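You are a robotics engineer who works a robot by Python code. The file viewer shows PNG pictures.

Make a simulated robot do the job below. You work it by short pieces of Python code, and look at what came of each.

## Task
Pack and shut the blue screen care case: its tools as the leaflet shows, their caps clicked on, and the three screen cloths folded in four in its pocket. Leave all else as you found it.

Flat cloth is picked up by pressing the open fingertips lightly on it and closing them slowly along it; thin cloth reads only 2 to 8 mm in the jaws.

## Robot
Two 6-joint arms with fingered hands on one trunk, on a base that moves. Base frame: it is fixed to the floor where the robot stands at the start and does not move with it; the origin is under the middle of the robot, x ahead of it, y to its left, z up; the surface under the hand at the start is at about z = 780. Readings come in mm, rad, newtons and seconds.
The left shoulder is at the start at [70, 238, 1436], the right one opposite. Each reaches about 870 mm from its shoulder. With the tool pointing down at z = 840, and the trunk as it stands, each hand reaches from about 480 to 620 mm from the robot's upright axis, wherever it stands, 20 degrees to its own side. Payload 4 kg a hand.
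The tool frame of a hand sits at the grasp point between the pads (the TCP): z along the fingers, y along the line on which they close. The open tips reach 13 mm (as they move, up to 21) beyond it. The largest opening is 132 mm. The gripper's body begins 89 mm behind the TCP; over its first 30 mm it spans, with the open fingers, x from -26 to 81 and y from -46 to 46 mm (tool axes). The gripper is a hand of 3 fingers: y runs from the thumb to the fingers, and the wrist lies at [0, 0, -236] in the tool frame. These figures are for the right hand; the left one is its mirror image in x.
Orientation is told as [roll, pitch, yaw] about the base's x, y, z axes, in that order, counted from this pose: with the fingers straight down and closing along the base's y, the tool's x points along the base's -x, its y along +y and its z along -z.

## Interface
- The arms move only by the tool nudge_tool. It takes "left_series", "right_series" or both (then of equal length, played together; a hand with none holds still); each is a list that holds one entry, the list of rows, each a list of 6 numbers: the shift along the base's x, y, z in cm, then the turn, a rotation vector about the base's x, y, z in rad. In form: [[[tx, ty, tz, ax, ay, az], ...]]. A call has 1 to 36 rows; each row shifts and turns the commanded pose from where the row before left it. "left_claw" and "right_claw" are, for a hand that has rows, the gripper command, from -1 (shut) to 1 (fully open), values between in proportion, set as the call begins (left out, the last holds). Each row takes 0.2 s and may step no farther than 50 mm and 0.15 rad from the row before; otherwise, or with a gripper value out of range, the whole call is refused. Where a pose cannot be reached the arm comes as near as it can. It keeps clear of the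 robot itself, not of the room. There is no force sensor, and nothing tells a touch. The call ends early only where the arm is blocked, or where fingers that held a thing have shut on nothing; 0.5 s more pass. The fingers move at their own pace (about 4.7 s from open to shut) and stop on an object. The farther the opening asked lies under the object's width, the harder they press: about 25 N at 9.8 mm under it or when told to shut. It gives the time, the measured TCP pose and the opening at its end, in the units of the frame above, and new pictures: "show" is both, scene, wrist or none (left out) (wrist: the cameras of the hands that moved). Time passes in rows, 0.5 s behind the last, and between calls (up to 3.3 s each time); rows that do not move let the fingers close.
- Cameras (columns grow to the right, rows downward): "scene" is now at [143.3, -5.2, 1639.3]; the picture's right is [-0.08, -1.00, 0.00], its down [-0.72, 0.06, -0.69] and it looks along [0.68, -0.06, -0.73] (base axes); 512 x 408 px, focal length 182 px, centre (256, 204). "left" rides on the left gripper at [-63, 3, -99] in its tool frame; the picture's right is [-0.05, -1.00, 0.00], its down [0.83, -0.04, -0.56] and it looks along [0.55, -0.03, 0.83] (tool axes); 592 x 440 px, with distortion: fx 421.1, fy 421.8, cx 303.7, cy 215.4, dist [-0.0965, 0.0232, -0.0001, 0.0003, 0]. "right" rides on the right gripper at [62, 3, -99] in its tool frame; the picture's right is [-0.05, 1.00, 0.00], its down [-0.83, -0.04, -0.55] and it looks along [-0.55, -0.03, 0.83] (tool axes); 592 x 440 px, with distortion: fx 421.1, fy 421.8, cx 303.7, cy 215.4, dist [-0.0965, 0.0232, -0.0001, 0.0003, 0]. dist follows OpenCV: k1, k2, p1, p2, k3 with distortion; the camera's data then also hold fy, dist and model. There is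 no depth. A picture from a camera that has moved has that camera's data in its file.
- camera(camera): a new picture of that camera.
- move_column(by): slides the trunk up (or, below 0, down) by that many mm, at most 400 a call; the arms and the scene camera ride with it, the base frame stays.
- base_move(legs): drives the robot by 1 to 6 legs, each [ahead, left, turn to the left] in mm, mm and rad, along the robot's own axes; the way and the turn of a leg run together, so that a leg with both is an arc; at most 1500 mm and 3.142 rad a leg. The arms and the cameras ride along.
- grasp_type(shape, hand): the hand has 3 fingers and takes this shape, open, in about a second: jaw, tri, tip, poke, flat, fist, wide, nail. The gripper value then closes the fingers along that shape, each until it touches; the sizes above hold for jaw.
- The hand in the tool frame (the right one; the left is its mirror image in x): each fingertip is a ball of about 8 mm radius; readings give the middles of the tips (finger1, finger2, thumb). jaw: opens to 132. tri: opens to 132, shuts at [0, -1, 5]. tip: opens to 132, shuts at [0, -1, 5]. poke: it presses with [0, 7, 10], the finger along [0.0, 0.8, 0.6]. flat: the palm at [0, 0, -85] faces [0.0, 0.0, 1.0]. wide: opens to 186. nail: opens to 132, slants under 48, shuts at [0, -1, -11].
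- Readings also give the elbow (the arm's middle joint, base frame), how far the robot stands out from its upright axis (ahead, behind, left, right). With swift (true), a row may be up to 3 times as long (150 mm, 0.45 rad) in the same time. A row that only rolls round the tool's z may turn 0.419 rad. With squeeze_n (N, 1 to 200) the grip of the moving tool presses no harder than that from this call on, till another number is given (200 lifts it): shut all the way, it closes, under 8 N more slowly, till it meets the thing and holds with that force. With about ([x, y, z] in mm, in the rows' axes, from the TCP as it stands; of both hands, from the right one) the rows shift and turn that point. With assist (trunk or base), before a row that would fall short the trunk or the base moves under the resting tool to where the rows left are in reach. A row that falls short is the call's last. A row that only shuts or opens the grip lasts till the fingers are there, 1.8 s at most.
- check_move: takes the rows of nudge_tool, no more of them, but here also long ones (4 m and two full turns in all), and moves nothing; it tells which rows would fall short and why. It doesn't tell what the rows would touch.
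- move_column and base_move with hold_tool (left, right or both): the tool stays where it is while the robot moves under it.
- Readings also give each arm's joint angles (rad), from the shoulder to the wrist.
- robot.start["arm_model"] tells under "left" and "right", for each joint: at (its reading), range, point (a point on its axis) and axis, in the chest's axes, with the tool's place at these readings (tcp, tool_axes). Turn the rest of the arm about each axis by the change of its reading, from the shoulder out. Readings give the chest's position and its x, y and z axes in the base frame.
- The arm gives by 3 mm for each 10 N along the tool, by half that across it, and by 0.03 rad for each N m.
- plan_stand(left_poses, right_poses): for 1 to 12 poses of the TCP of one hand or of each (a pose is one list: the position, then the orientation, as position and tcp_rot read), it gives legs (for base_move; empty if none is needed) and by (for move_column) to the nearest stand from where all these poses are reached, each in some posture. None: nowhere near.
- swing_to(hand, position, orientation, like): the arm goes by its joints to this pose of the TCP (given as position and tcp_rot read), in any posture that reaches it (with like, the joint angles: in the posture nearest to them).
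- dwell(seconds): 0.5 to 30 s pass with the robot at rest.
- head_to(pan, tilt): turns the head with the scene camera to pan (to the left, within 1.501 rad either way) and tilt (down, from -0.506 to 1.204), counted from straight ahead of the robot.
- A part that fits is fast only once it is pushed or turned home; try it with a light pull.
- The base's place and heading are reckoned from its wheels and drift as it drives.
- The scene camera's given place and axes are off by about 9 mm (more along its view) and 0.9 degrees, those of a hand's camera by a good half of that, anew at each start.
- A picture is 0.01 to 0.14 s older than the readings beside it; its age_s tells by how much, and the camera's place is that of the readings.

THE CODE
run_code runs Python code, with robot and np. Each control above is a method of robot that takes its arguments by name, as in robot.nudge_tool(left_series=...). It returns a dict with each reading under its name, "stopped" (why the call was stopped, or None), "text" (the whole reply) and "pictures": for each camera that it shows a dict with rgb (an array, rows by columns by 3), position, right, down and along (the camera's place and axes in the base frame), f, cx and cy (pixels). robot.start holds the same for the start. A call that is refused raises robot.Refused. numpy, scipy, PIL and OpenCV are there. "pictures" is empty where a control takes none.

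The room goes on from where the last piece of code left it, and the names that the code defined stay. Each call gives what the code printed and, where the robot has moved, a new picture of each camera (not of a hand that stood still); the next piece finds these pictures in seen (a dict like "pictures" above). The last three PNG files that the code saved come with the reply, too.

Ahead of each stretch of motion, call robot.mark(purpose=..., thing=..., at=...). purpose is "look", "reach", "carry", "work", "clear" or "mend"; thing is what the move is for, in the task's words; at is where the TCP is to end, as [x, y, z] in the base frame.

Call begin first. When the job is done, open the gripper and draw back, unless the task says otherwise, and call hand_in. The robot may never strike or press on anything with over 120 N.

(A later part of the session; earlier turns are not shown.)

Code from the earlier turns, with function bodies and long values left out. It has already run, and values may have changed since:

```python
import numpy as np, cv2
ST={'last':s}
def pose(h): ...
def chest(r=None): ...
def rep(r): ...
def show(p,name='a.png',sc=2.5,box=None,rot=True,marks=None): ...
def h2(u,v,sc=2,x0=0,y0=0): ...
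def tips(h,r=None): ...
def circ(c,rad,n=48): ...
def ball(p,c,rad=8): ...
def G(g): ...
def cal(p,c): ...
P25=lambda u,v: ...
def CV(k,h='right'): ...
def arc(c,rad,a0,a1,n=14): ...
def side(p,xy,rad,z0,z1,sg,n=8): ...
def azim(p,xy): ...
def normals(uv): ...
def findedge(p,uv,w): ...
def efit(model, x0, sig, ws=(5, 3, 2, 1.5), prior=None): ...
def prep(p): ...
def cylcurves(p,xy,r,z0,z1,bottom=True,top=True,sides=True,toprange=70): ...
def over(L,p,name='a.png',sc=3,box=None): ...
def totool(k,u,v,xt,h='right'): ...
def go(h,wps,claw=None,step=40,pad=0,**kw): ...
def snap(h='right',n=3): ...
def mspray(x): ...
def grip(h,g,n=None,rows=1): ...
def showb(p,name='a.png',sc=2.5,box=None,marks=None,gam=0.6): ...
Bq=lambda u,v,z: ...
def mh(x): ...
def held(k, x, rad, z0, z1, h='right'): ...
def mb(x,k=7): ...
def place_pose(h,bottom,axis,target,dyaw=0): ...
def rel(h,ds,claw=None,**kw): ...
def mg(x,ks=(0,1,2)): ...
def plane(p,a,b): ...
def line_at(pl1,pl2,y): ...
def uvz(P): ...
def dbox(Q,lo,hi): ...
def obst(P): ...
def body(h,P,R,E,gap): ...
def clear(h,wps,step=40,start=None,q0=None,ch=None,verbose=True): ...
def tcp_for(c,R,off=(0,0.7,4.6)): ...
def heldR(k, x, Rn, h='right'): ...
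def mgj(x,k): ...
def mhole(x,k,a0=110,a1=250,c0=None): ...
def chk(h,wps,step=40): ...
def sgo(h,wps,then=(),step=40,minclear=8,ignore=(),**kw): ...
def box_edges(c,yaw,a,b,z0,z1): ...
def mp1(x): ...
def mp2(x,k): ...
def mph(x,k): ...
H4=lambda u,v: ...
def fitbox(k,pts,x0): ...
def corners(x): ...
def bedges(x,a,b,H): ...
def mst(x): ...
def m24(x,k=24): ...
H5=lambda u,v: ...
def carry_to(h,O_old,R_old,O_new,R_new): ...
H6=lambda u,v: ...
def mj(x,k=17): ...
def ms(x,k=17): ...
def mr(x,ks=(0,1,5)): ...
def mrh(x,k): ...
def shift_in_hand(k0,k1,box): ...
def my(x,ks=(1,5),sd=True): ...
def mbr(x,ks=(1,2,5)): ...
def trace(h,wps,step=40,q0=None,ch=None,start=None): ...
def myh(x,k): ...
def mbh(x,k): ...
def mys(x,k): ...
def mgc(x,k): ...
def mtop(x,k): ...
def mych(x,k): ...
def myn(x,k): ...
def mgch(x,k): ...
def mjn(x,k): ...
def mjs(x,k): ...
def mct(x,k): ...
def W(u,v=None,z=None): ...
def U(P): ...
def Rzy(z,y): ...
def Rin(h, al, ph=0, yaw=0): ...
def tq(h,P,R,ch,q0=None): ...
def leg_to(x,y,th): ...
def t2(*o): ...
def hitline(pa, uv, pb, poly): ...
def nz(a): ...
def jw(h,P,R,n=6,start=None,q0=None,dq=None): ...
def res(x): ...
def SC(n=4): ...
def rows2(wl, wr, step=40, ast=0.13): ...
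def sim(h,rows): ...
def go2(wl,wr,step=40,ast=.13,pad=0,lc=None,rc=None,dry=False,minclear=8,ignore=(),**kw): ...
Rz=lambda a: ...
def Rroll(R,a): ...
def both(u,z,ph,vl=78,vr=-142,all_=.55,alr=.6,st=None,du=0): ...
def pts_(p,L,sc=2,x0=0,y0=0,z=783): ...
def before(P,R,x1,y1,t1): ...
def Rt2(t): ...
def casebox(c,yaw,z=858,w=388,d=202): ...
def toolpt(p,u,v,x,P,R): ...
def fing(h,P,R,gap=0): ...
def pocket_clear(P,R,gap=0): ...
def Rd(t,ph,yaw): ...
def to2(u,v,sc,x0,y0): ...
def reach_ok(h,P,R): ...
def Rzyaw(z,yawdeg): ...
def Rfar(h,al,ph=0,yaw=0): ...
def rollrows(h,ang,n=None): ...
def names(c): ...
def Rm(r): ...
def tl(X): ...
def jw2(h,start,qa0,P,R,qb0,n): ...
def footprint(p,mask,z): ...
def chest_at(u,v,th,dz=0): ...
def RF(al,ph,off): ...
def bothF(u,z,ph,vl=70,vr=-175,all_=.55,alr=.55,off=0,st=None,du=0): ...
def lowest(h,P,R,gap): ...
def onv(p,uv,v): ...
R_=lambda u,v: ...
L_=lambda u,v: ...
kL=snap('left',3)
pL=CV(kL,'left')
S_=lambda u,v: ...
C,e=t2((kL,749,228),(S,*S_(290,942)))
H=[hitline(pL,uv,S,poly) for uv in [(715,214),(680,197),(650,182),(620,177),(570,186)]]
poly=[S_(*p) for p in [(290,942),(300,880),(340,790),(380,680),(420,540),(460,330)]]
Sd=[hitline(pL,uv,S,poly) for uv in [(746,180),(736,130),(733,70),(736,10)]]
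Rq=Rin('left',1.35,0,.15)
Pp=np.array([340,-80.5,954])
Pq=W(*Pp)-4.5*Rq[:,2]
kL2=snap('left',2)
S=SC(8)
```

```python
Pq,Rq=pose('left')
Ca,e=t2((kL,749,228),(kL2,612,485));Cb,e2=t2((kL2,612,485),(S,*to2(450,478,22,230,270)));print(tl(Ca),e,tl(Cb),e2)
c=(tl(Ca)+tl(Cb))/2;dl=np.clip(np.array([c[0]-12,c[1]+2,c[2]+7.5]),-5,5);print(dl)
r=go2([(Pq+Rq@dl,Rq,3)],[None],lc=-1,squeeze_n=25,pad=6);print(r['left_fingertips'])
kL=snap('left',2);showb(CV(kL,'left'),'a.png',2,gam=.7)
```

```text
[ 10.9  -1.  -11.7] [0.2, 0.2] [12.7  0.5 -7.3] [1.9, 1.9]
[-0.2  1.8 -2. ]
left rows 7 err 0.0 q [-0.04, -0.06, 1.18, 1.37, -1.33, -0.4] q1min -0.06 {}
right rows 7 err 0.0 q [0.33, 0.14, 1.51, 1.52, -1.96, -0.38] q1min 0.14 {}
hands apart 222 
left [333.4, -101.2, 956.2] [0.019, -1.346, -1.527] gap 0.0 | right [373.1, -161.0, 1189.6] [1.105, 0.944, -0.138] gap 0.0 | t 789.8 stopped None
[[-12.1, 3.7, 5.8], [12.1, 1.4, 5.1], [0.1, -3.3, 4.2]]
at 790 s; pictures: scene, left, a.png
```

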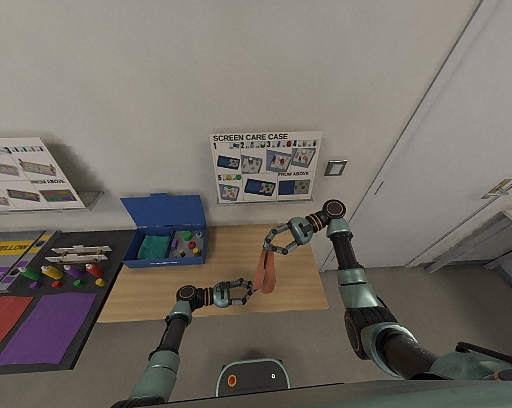

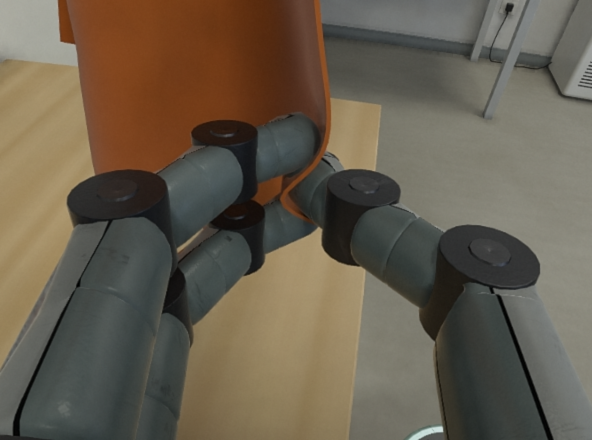

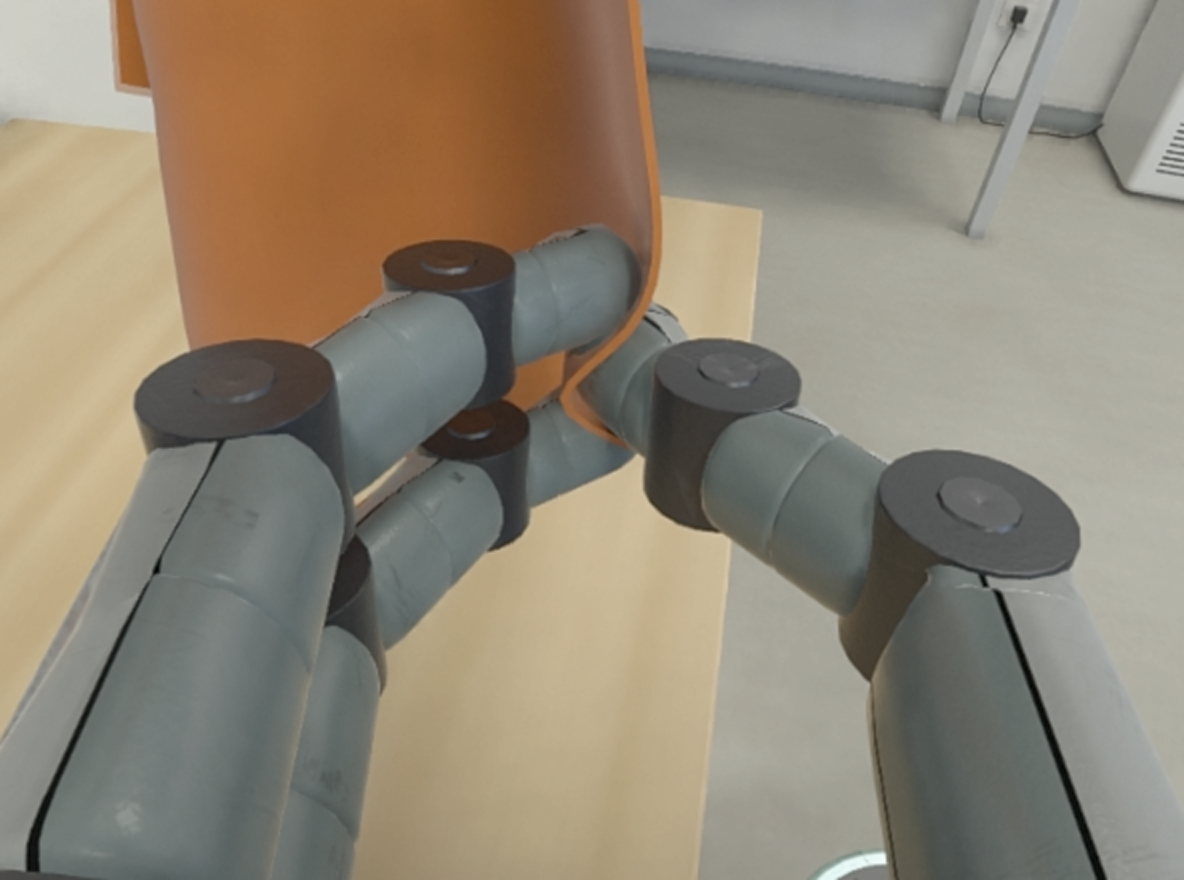

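```python
a,b=both(274,1112,.25,vl=72,vr=-168,all_=.5,alr=1.35)
print(tq('left',*a,chest(),ST['last']['left_joint angles']),tq('right',*b,chest(),ST['last']['right_joint angles']))
n=14
wl=jw('left',*a,n);wr=jw('right',*b,n)
wl=[(p+np.array([0,0,28*np.sin(np.pi*(i+1)/n)]),R) for i,(p,R) in enumerate(wl)]
print([round(np.linalg.norm(x[0]-y[0])) for x,y in zip(wl,wr)],[U(x[0]).round().tolist() for x in wl[::3]])
robot.mark(purpose='work',thing='orange screen cloth (spread)',at=a[0].tolist())
r=go2(wl,wr,step=45,ast=.15,pad=2)
S=SC(4);showb(S,'c.png',7,(170,220,340,350),gam=.7)
kR=snap('right',2);showb(CV(kR,'right'),'a.png',2,gam=.7)
```

```text
([-0.34, 0.04, 2.45, 0.55, -1.8, 0.17], np.float64(0.0)) ([-0.34, 0.43, 1.89, 1.77, -1.38, -0.26], np.float64(0.0))
[223, 204, 188, 176, 168, 165, 165, 169, 177, 187, 198, 211, 225, 240] [[336.0, -68.0, 972.0], [323.0, -45.0, 1015.0], [310.0, -15.0, 1049.0], [296.0, 20.0, 1077.0], [280.0, 59.0, 1102.0]]
left rows 16 err 0.0 q [-0.34, 0.04, 2.45, 0.55, -1.8, 0.17] q1min -0.05 {}
right rows 16 err 0.0 q [-0.34, 0.43, 1.89, 1.77, -1.38, -0.26] q1min 0.16 {}
hands apart 193 
left [279.3, 49.3, 1111.7] [0.278, -0.485, -1.784] gap 0.0 | right [259.8, -188.2, 1112.7] [0.871, 1.239, -0.805] gap 0.0 | t 793.9 stopped None
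at 798 s; pictures: scene, right, left, c.png, a.png
```

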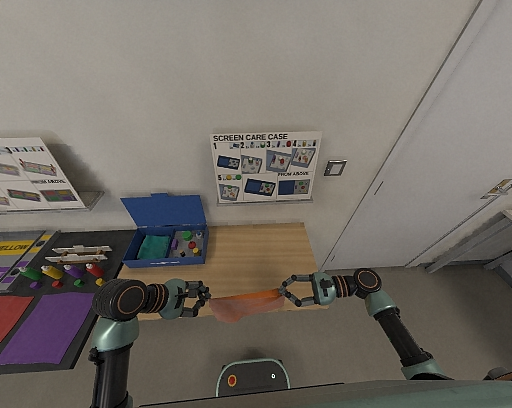

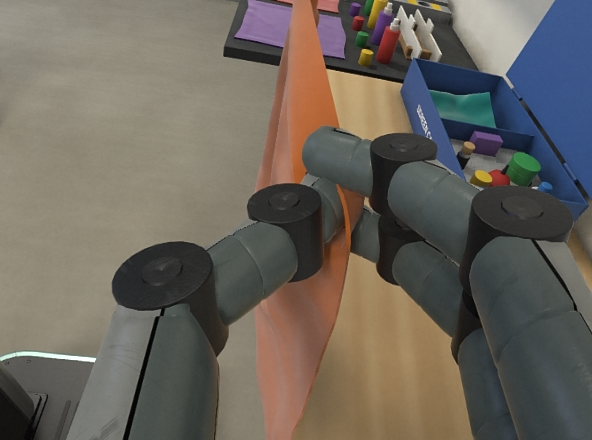

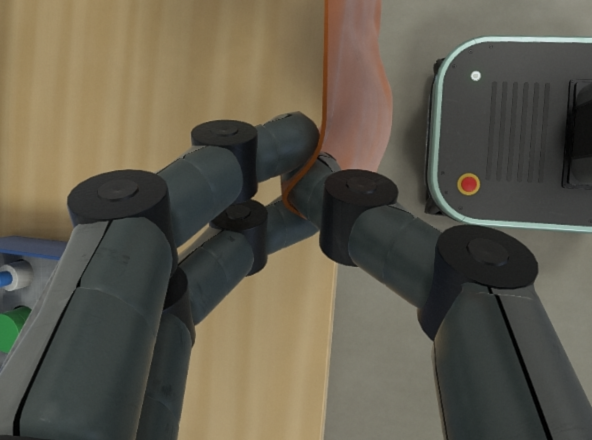

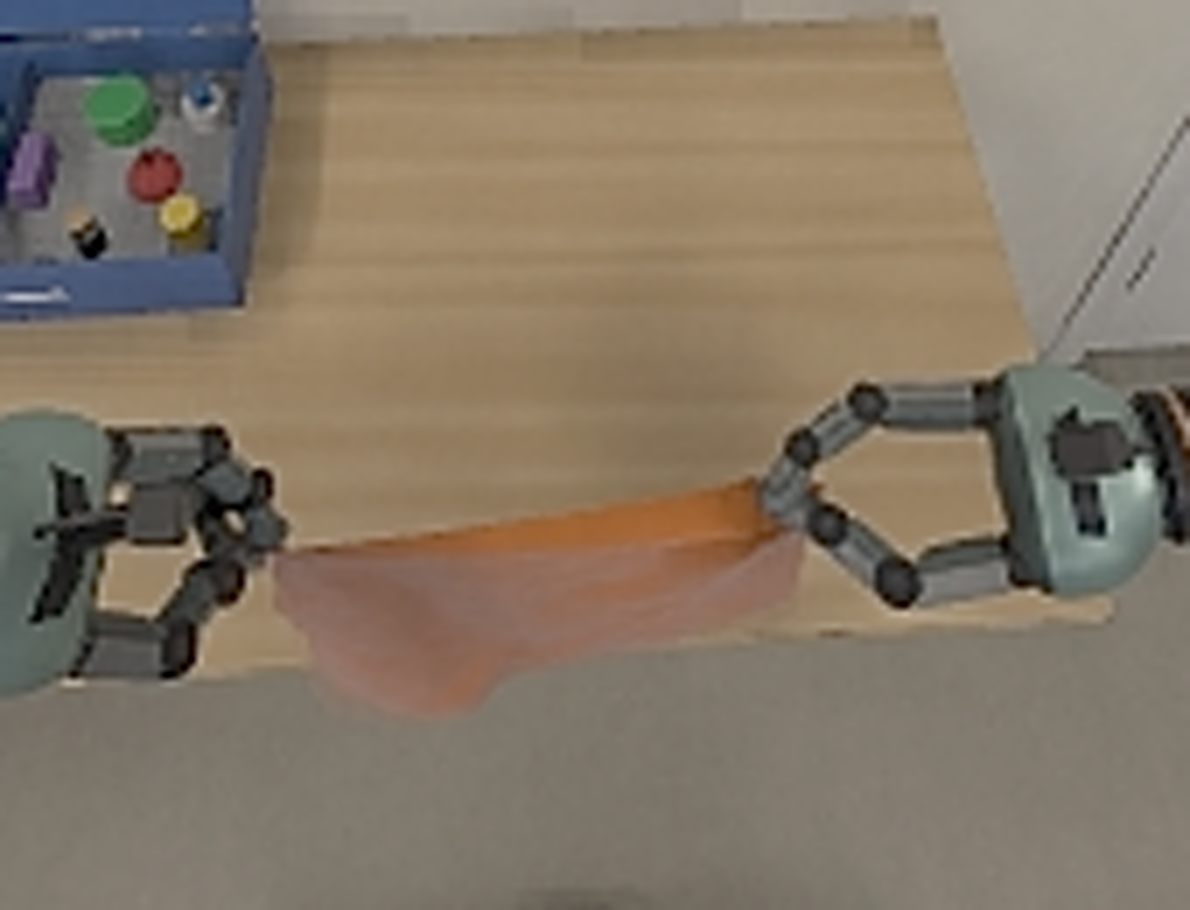

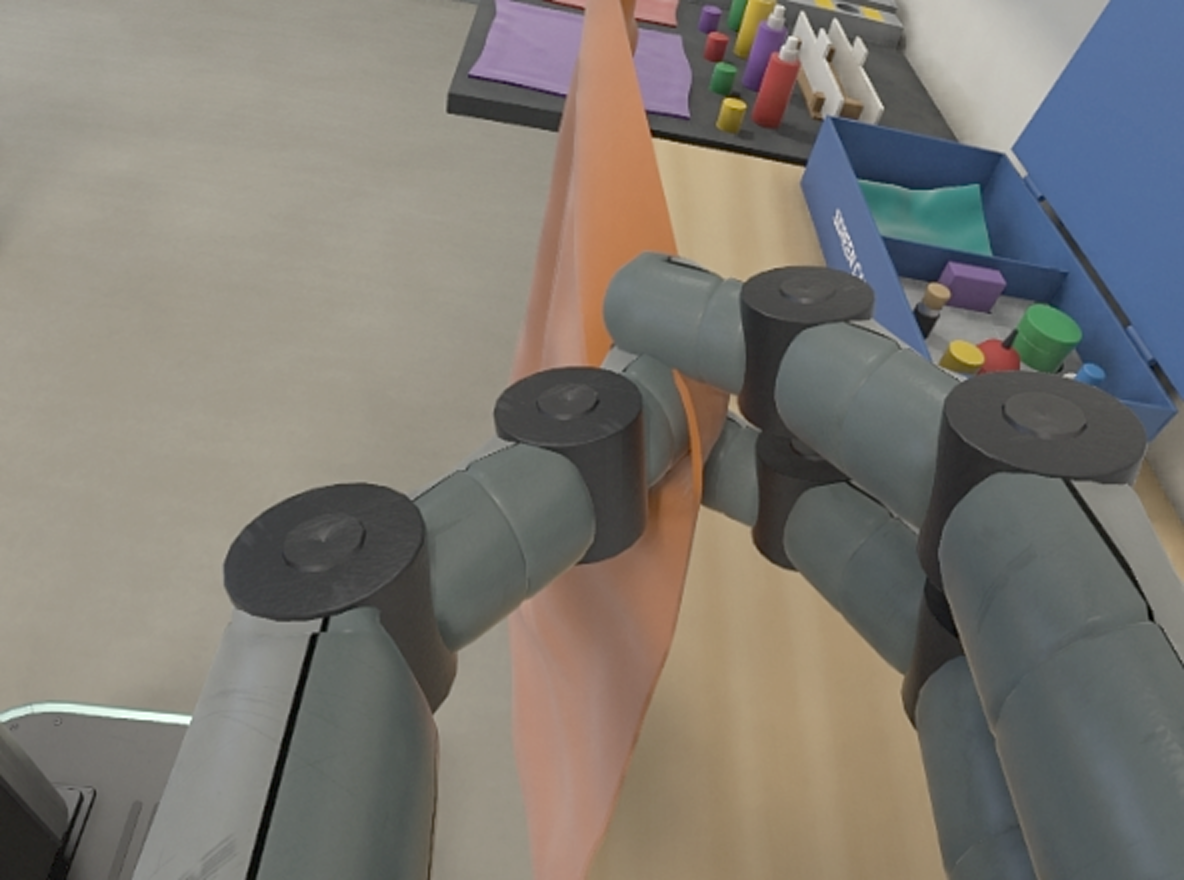

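```python
robot.mark(purpose='work',thing='orange screen cloth (lay flat)',at=W(570,70,836).tolist())
r=robot.move_column(by=-90);rep(r)
LAY=[(274,985,.28,1.3),(330,940,.25,1.22),(400,900,.2,1.12),(470,866,.25,1.0),(535,845,.38,.85),(570,836,.5,.76)]
Wp=[both(u,z,ph,71,-167,all_=.5,alr=al,st=22) for u,z,ph,al in LAY]
r=go2([w[0] for w in Wp],[w[1] for w in Wp],pad=1)
S=SC(6);showb(S,'c.png',8,(180,215,330,335),gam=.7)
```

```text
left [279.2, 49.7, 1022.7] [0.279, -0.485, -1.784] gap 0.0 | right [259.6, -188.6, 1023.9] [0.871, 1.239, -0.805] gap 0.0 | t 799.6 stopped None
left rows 21 err 0.0 q [0.41, 0.01, 0.93, 0.64, -0.95, -0.41] q1min 0.01 {}
right rows 21 err 0.0 q [0.59, 0.06, 0.53, 1.07, -0.98, -0.8] q1min 0.06 {}
hands apart 221 
left [572.8, 24.0, 834.6] [0.557, -0.435, -1.909] gap 0.0 | right [553.8, -210.5, 835.1] [0.635, 0.655, -1.234] gap 0.0 | t 805.0 stopped None
at 805 s; pictures: scene, right, left, c.png
```

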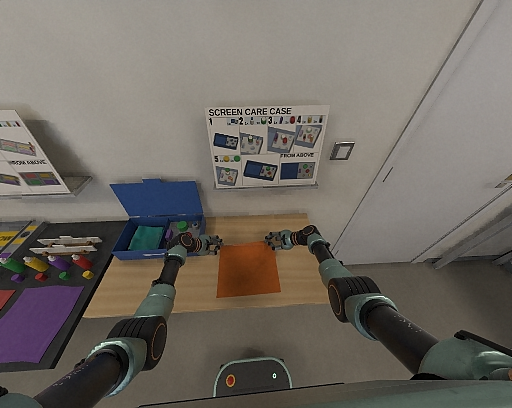

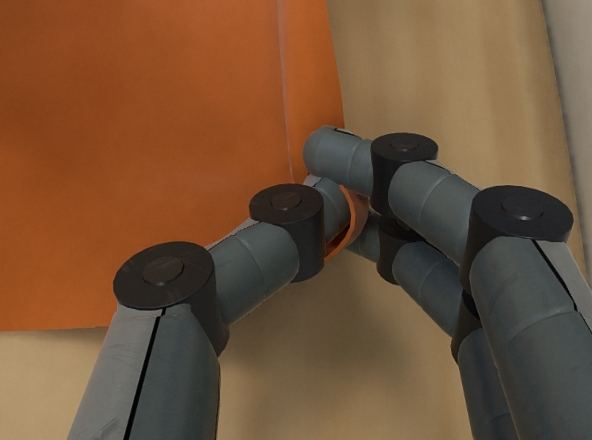

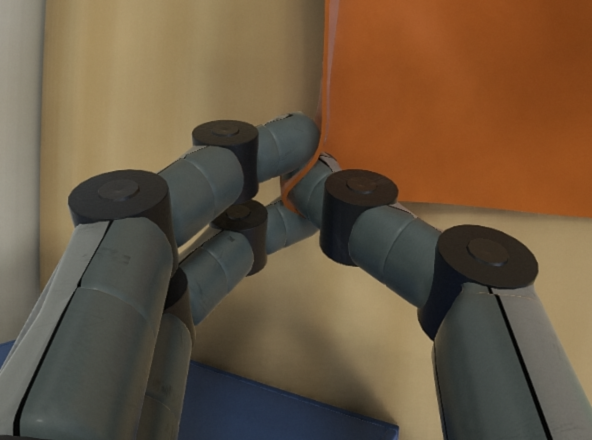

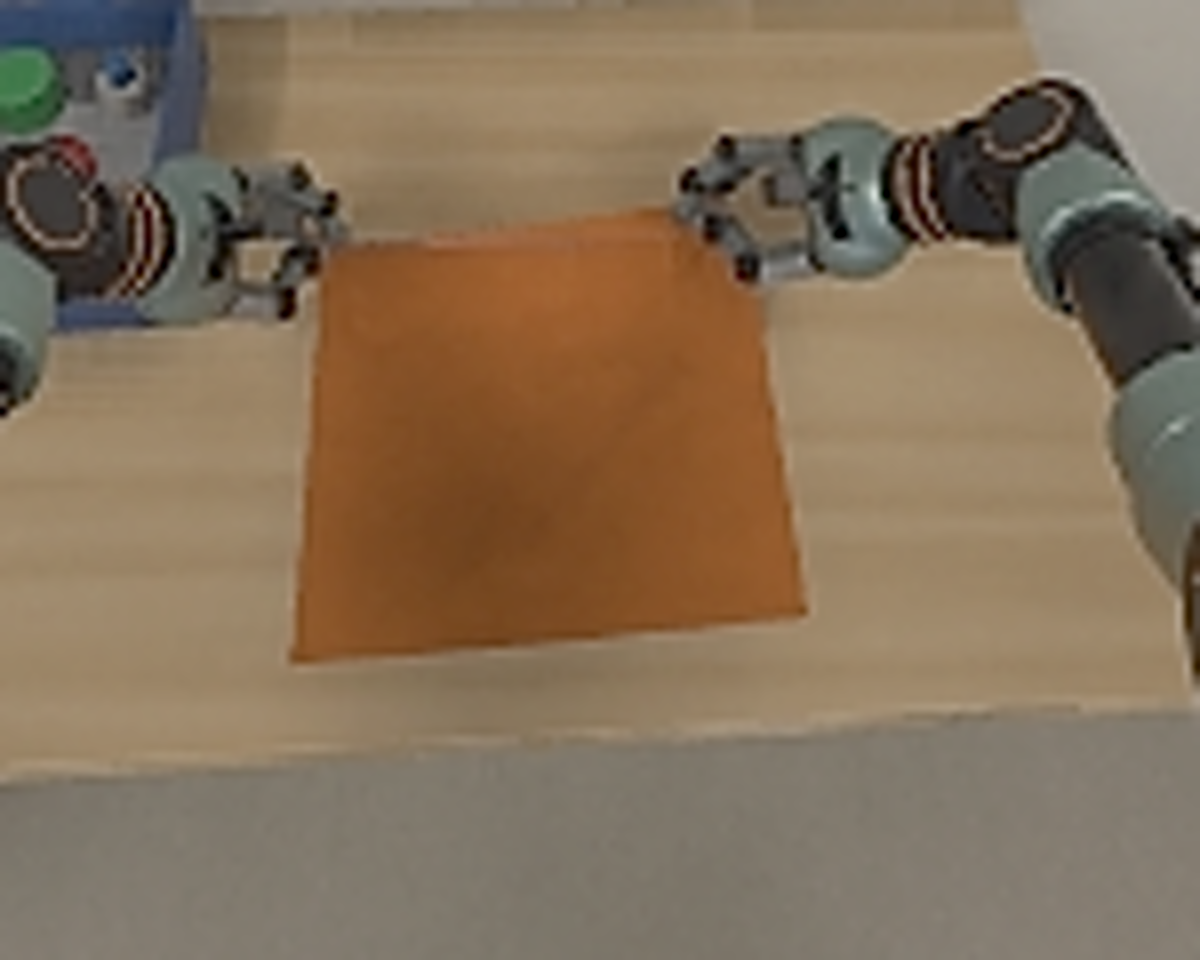

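```python
pts_(S,dict(NL=(290,663),NR=(808,614),L1=(305,480),L2=(315,340),R1=(785,450),R2=(765,320),edge0=(0,785),edge1=(1180,708)),8,180,215,z=781)
kL=snap('left',2);kR=snap('right',2)
pts_(CV(kL,'left'),dict(a=(1184,435),b=(900,410)),z=781);pts_(CV(kR,'right'),dict(a=(0,662),b=(200,655)),z=781)
for al,ph,z in [(1.22,.7,821),(1.3,.6,826),(1.15,.7,817),(1.35,.5,828),(1.3,.8,830)]:
    print(al,ph,z,[lowest('right',W(380,-180,z),Rin('right',al,ph),g) for g in (0,22)],tq('right',W(380,-180,z),Rin('right',al,ph),chest(),ST['last']['right_joint angles']))
```

```text
NL [352.  79.]; NR [ 354. -197.]; L1 [449.  77.]; L2 [537.  77.]; R1 [ 445. -200.]; R2 [ 528. -201.]; edge0 [306. 219.]; edge1 [ 294. -381.]; 
a [490.  75.]; b [536.  74.]; 
a [ 482. -199.]; b [ 511. -199.]; 
1.22 0.7 821 [(12.6, 7.2), (8.3, 7.2)] ([0.15, 0.19, 0.77, 1.62, -1.37, -1.33], np.float64(0.0))
1.3 0.6 826 [(19.2, 14.5), (15.5, 14.5)] ([0.26, 0.19, 0.59, 1.61, -1.47, -1.31], np.float64(0.0))
1.15 0.7 817 [(10.6, 5.7), (6.3, 5.7)] ([0.08, 0.19, 0.89, 1.6, -1.28, -1.27], np.float64(0.0))
1.35 0.5 828 [(23.5, 19.7), (20.4, 19.7)] ([0.38, 0.19, 0.38, 1.58, -1.53, -1.31], np.float64(0.0))
1.3 0.8 830 [(15.5, 8.4), (10.8, 8.4)] ([0.23, 0.19, 0.62, 1.67, -1.46, -1.51], np.float64(0.0))
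at 805 s; pictures: none, as the robot has not moved
```

```python
wl=[(W(u,v,z),Rin('left',al,ph),20) for u,v,z,al,ph in [(532,69,870,.52,.4),(460,67,886,.56,.35),(405,66,854,.65,.5),(369,65,813,.7,.68)]]
wr=[(W(u,v,z),Rin('right',al,ph),20) for u,v,z,al,ph in [(535,-170,866,.9,.42),(470,-174,882,1.1,.4),(416,-177,856,1.22,.5),(386,-179,824,1.25,.65)]]
robot.mark(purpose='work',thing='orange screen cloth (first fold)',at=W(366,65,810).tolist())
r=go2(wl,wr,pad=1,minclear=3)
S=SC(6);showb(S,'c.png',8,(180,215,330,335),gam=.7)
kL=snap('left',2);kR=snap('right',2);showb(CV(kL,'left'),'a.png',2,gam=.7);showb(CV(kR,'right'),'b.png',2,gam=.7)
```

```text
left rows 15 err 0.0 q [-0.25, 0.1, 1.49, 1.11, -0.87, -0.8] q1min 0.01 {'table': (17, 13, 8)}
right rows 15 err 0.0 q [0.21, 0.19, 0.69, 1.61, -1.41, -1.31] q1min 0.07 {'table': (12, 13, 8)}
hands apart 226 
left [374.0, 35.0, 813.3] [0.815, -0.522, -2.136] gap 0.0 | right [371.1, -209.6, 823.9] [1.18, 0.853, -0.59] gap 0.0 | t 808.4 stopped None
at 809 s; pictures: scene, right, left, c.png, a.png, b.png
```

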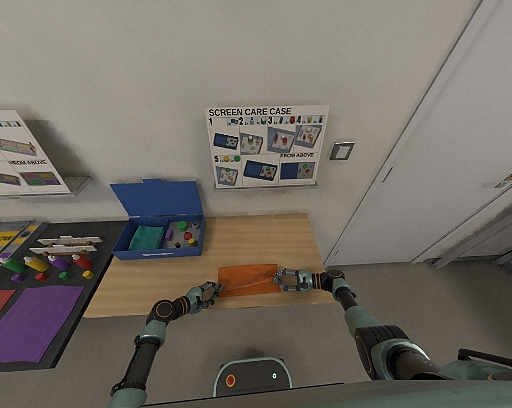

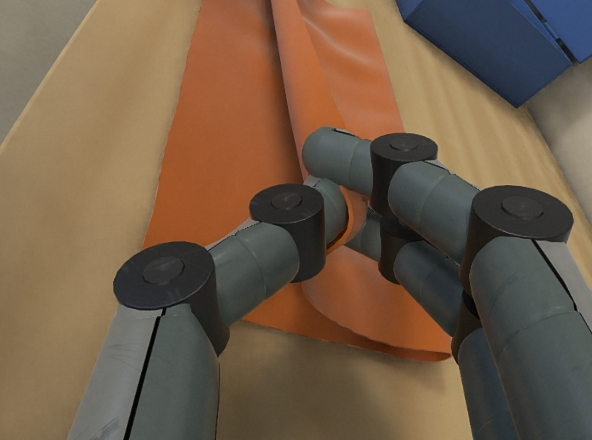

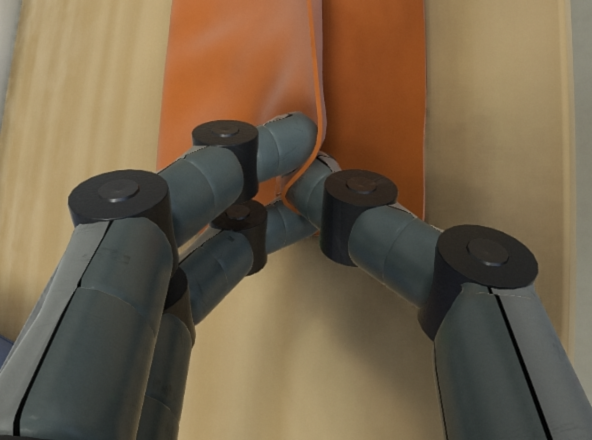

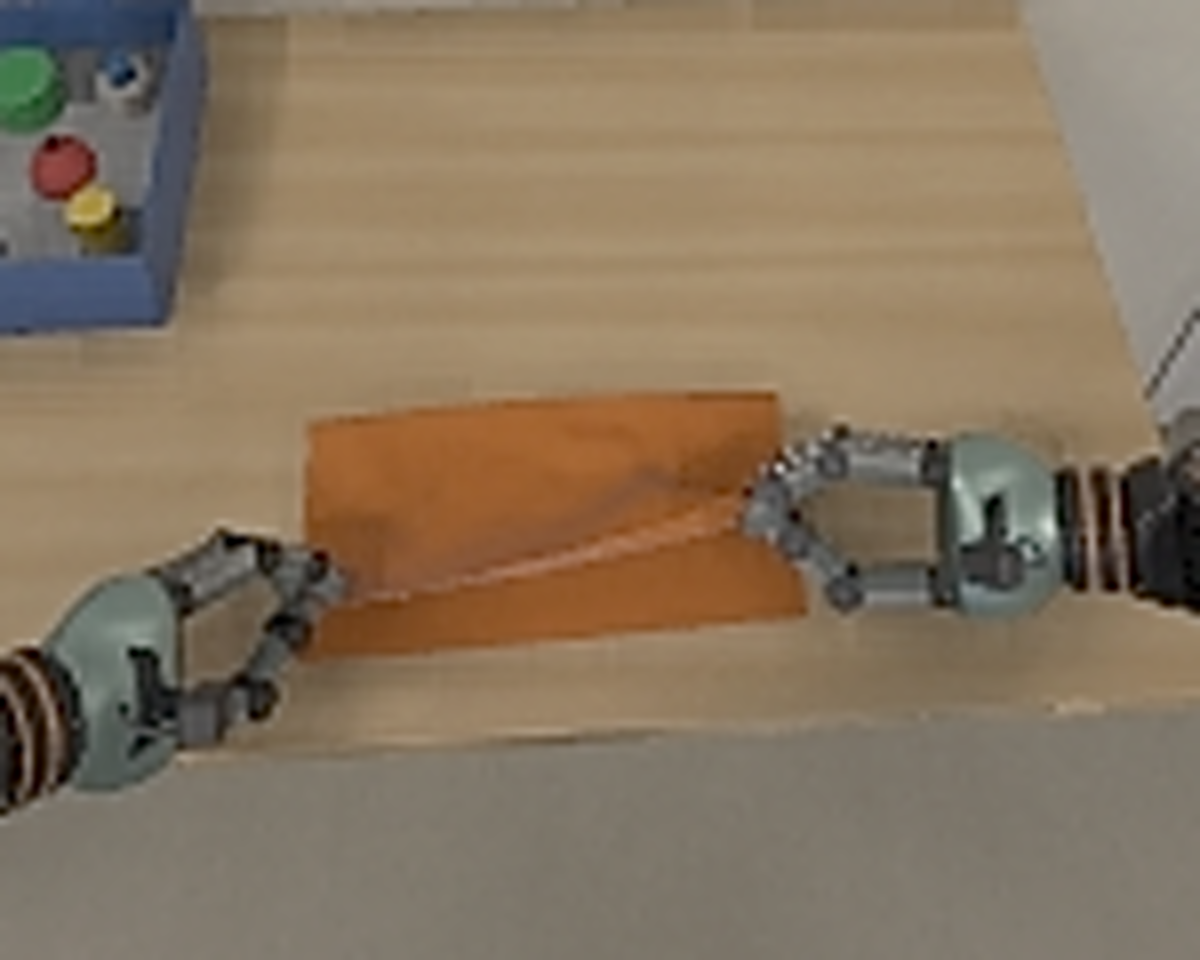

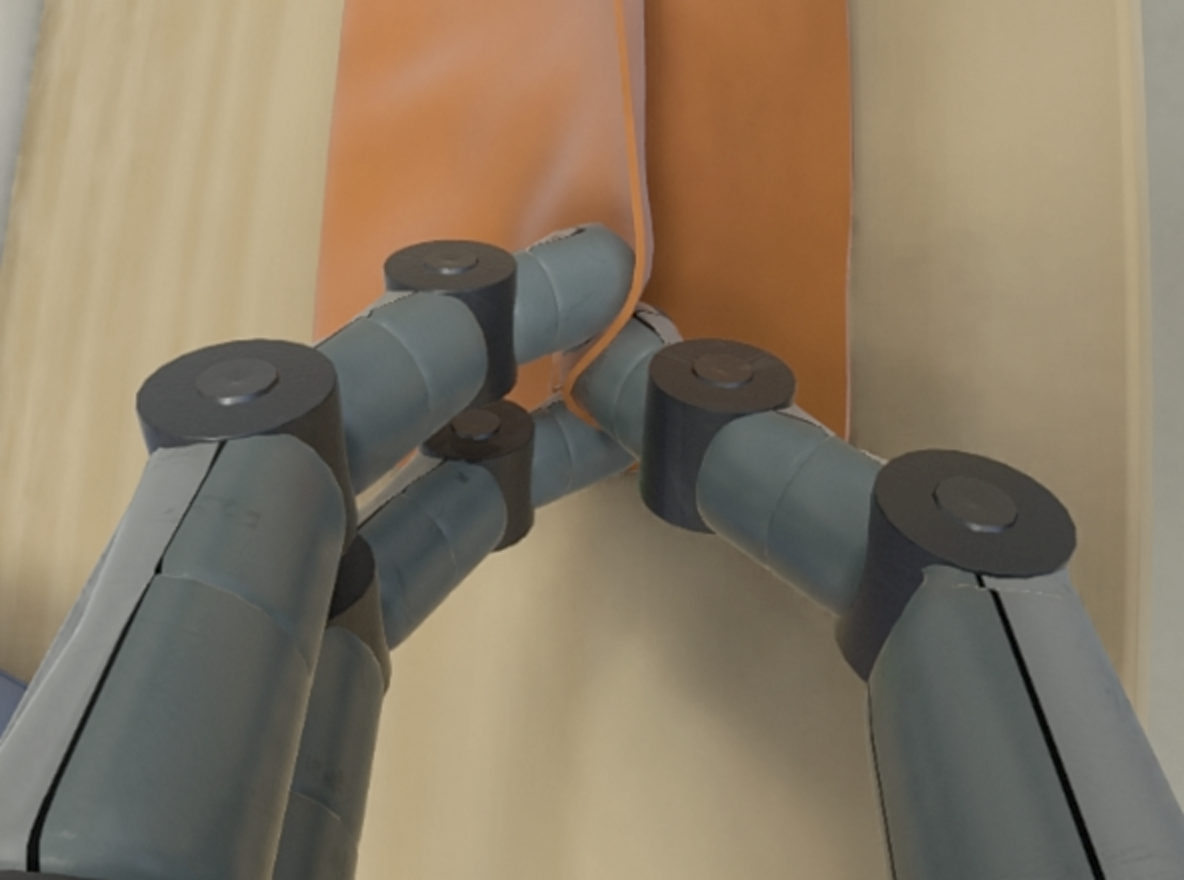

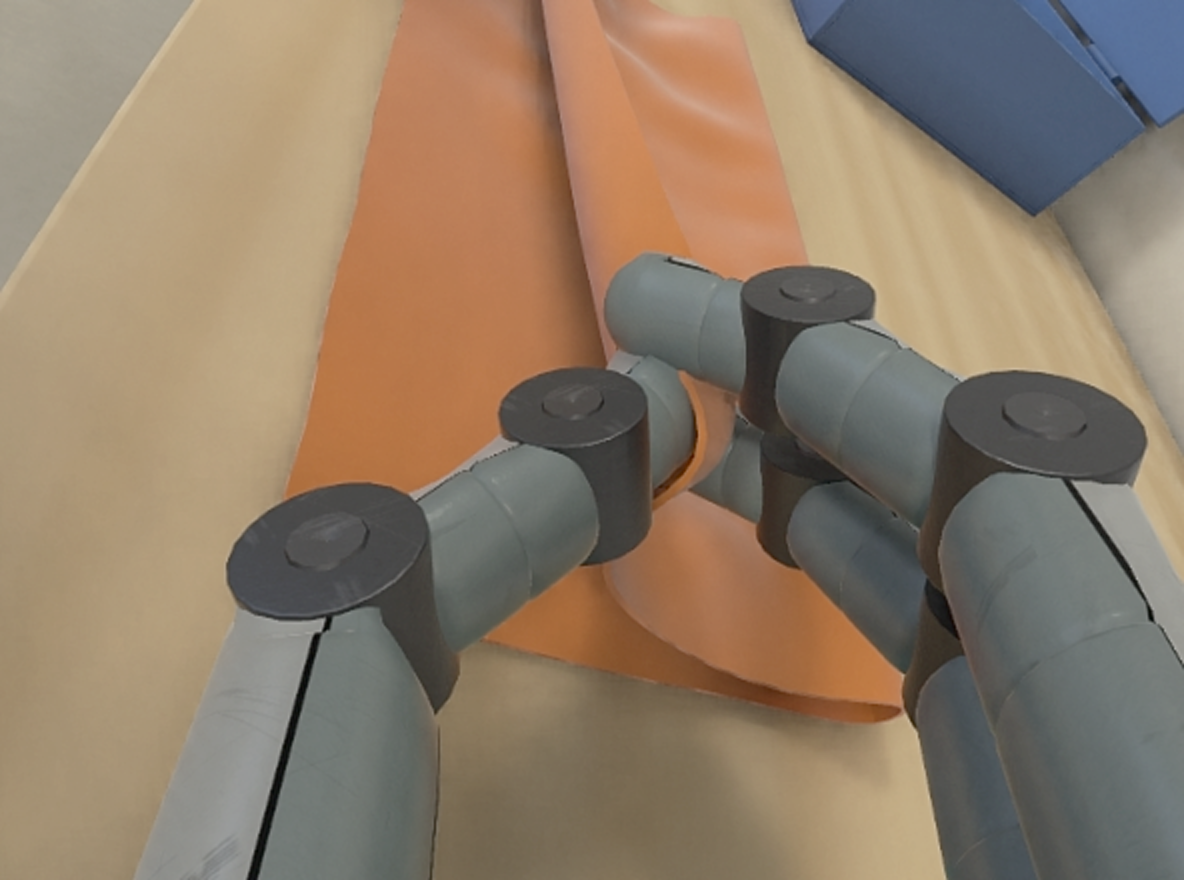

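```python
pts_(S,dict(FL=(310,424),FM=(540,398),FR=(778,393)),8,180,215,z=787)
pts_(CV(kL,'left'),dict(h0=(850,10),h1=(852,250),h2=(848,435),c=(638,470)),z=782);pts_(CV(kL,'left'),dict(f0=(345,0),f1=(318,300)),z=787)
pR=CV(kR,'right');pts_(pR,dict(fold=(903,712),f1=(800,250),f2=(742,22)),z=786);pts_(pR,dict(e=(485,640),h=(288,497),h2=(403,0)),z=782)
S_=lambda u,v:to2(u,v,8,180,215)
print([hitline(pR,uv,S,[S_(340,608),S_(480,582),S_(600,555),S_(745,522)]) for uv in [(545,20),(565,150),(595,300)]])
print([hitline(pR,uv,S,[S_(420,588),S_(560,548),S_(690,505),S_(745,492)]) for uv in [(600,20),(645,150),(688,250)]])
showb(S,'c.png',16,(230,255,300,300),gam=.7)
```

```text
FL [479.  76.]; FM [485. -59.]; FR [ 477. -200.]; 
h0 [345.  -1.]; h1 [345.  41.]; h2 [346.  71.]; c [386.  76.]; 
f0 [485. -53.]; f1 [485.  32.]; 
fold [ 480. -197.]; f1 [485. -46.]; f2 [488. 112.]; 
e [ 383. -200.]; h [ 349. -185.]; h2 [346. -28.]; 
[(array([379. , -37.8, 801.8]), np.float64(0.0)), (array([386.6, -88.4, 799.8]), np.float64(0.0)), (array([ 392.7, -135.1,  801.1]), np.float64(0.0))]
[(array([383.9, -61.9, 819.1]), np.float64(0.0)), (array([ 394.3, -105.1,  818.3]), np.float64(0.0)), (array([ 400.7, -134.2,  820.2]), np.float64(0.0))]
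at 809 s; pictures: c.png
```

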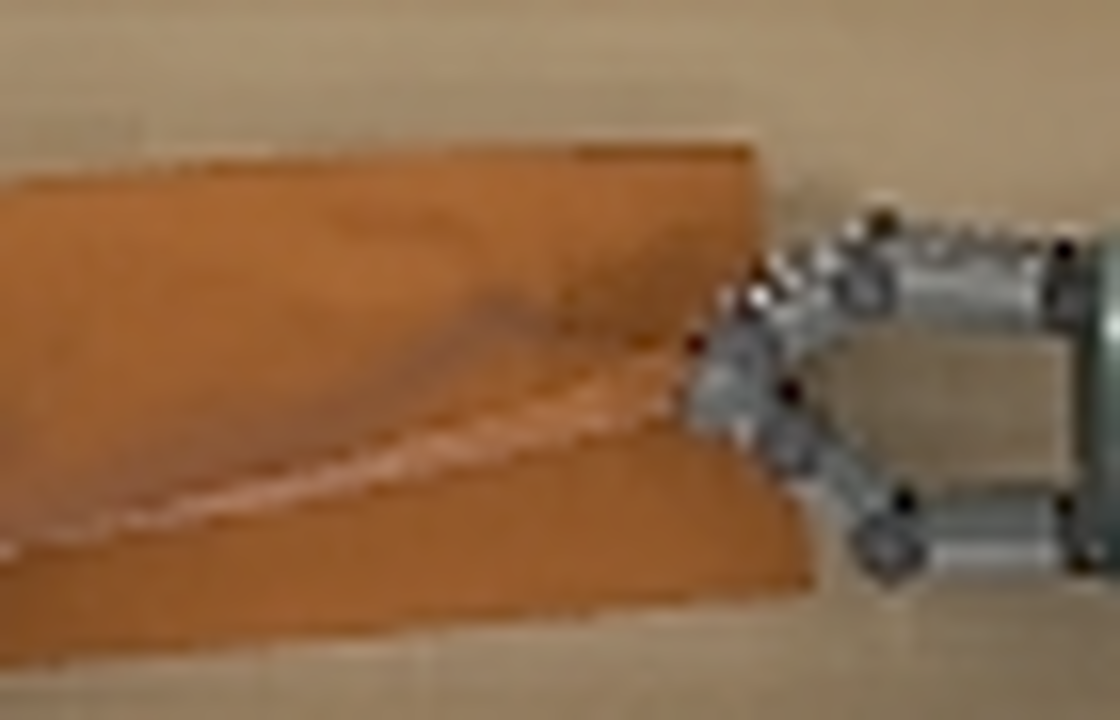

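```python
RLf=Rin('left',.75,.74);RRf=Rin('right',1.2,.82)
print([lowest('right',W(365,-185,824),RRf,g) for g in (0,22)],[lowest('left',W(365,66,810),RLf,g) for g in (0,22)])
r=go2([(W(365,66,810),RLf)],[(W(365,-185,824),RRf)],step=7,minclear=3,pad=1)
S=SC(6);showb(S,'c.png',12,(205,250,300,310),gam=.7)
kR=snap('right',2);showb(CV(kR,'right'),'b.png',2,gam=.7)
```

```text
[(11.4, 4.6), (6.6, 4.6)] [(9.6, 8.4), (3.3, 8.4)]
left rows 5 err 0.0 q [-0.24, 0.12, 1.43, 1.26, -0.87, -0.97] q1min 0.1 {'table': (9, 4, 8)}
right rows 5 err 0.0 q [0.06, 0.21, 0.88, 1.68, -1.33, -1.44] q1min 0.19 {'table': (5, 3, 8)}
hands apart 290 
left [369.1, 34.9, 810.0] [0.89, -0.532, -2.208] gap 0.0 | right [348.3, -211.9, 824.4] [1.25, 0.691, -0.565] gap 0.0 | t 809.9 stopped None
at 810 s; pictures: scene, right, left, c.png, b.png
```

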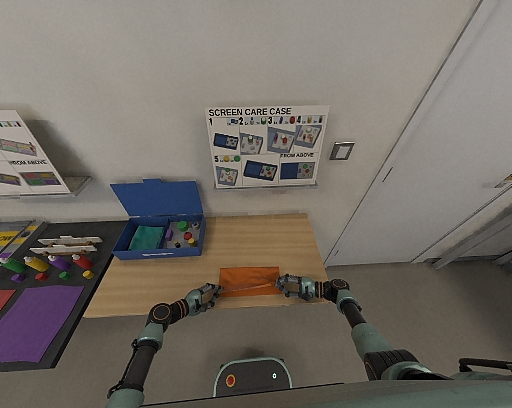

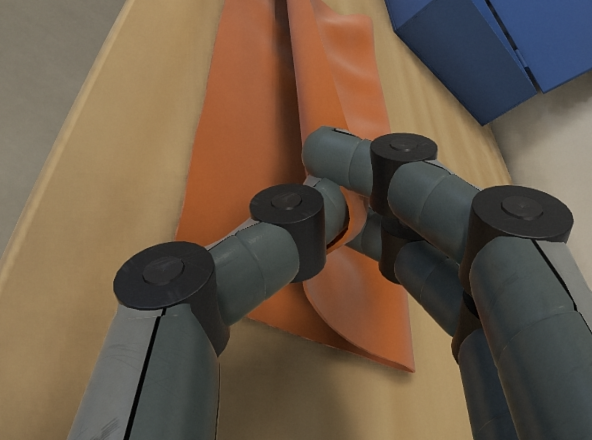

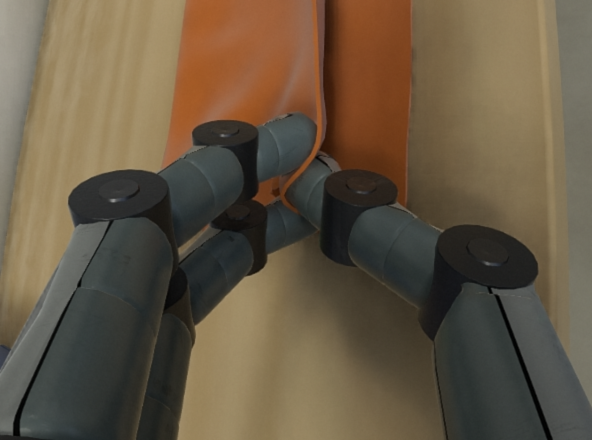

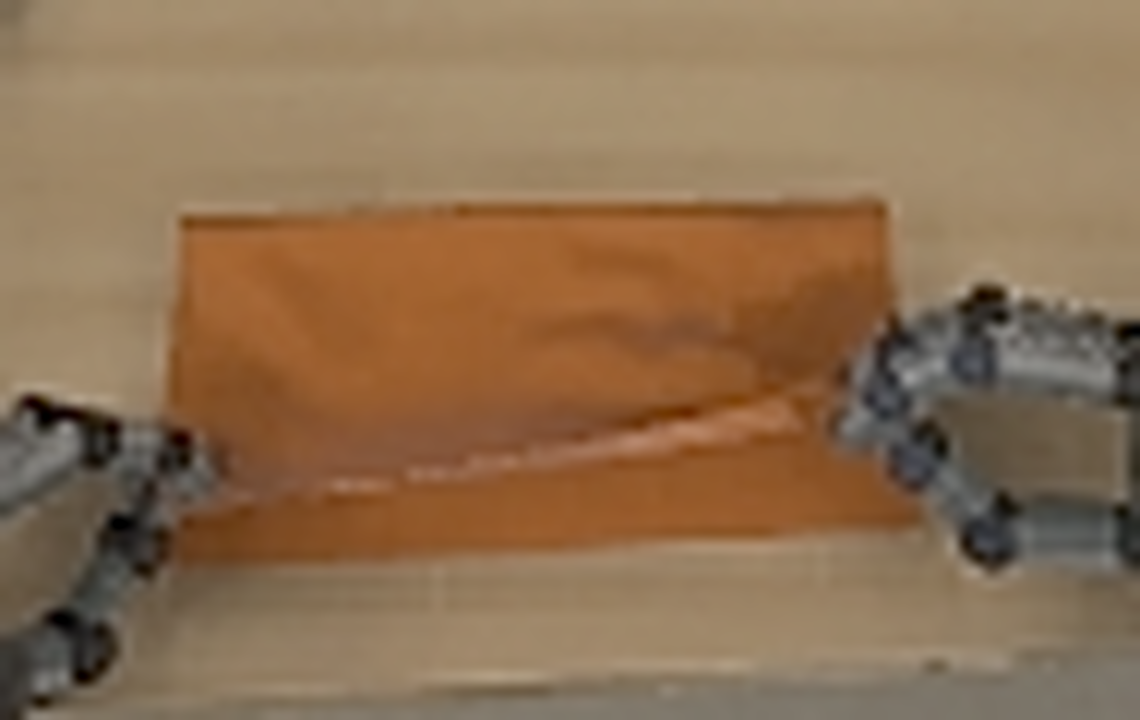

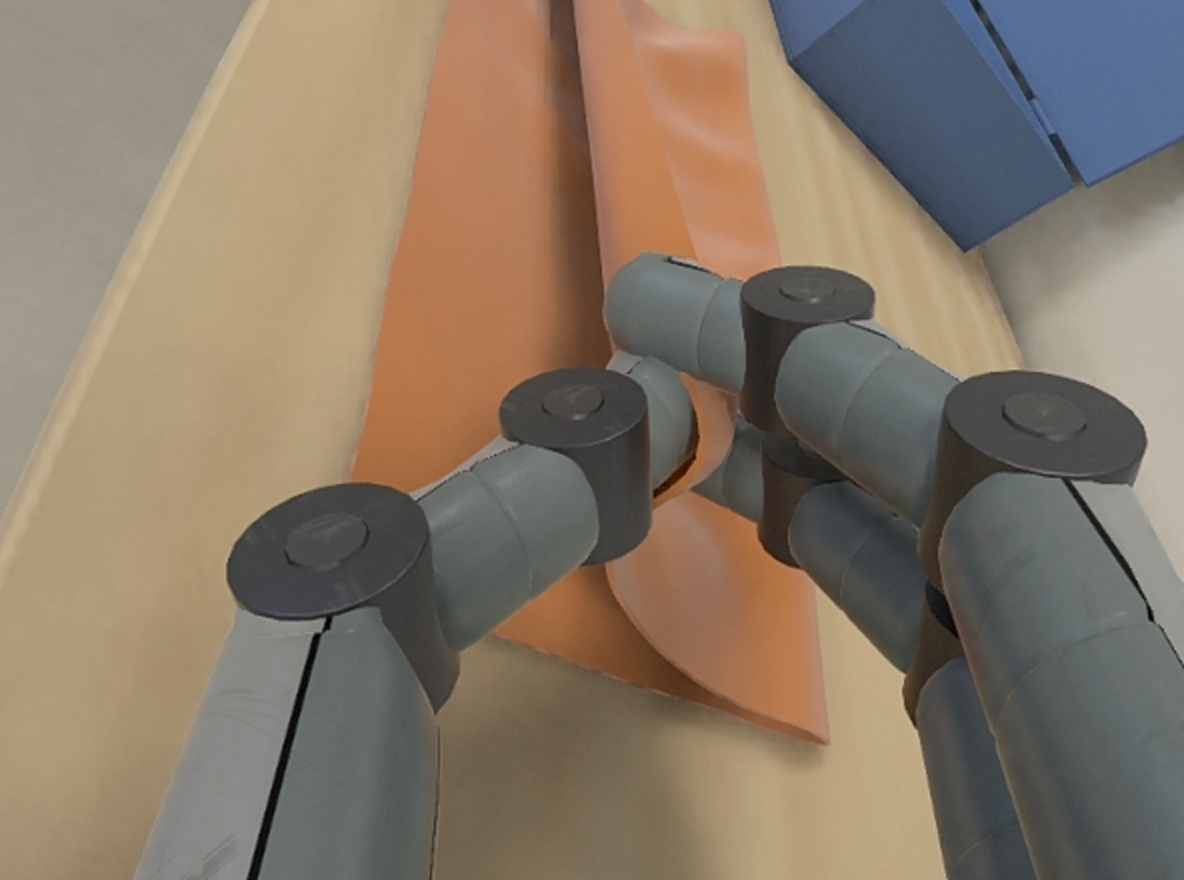

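```python
pts_(CV(kR,'right'),dict(fold=(828,742),f1=(780,260)),z=786);pts_(CV(kR,'right'),dict(h=(352,480),e=(495,635)),z=782)
robot.mark(purpose='clear',thing='orange screen cloth',at=W(360,120,880).tolist())
RR2=Rin('right',1.1,.8)
wl=[None]*4+[(W(354,89,810),RLf,9),(W(346,107,825),RLf,14),(W(356,118,880),Rin('left',.6,.5),30)]
wr=[None]*4+[(W(338,-205,821),RR2,9),(W(330,-228,832),RR2,14),(W(345,-245,895),Rin('right',.85,.55),30)]
r=go2(wl,wr,minclear=3,lc=G(22),rc=G(22))
S=SC(6);showb(S,'c.png',8,(180,215,330,335),gam=.7)
kL=snap('left',2);kR=snap('right',2);showb(CV(kL,'left'),'a.png',2,gam=.7);showb(CV(kR,'right'),'b.png',2,gam=.7)
```

```text
fold [ 458. -208.]; f1 [480. -41.]; 
h [ 341. -186.]; e [ 370. -204.]; 
left rows 13 err 0.0 q [-0.31, 0.27, 1.84, 0.91, -1.08, -0.27] q1min 0.11 {'table': (9, 7, 8)}
right rows 13 err 0.0 q [-0.3, 0.43, 1.7, 1.4, -1.07, -0.56] q1min 0.2 {'table': (5, 0, 8)}
hands apart 292 
left [363.4, 91.8, 880.7] [0.588, -0.517, -1.974] gap 21.4 | right [324.2, -276.8, 894.7] [0.743, 0.688, -1.115] gap 23.0 | t 813.6 stopped None
at 814 s; pictures: scene, right, left, c.png, a.png, b.png
```

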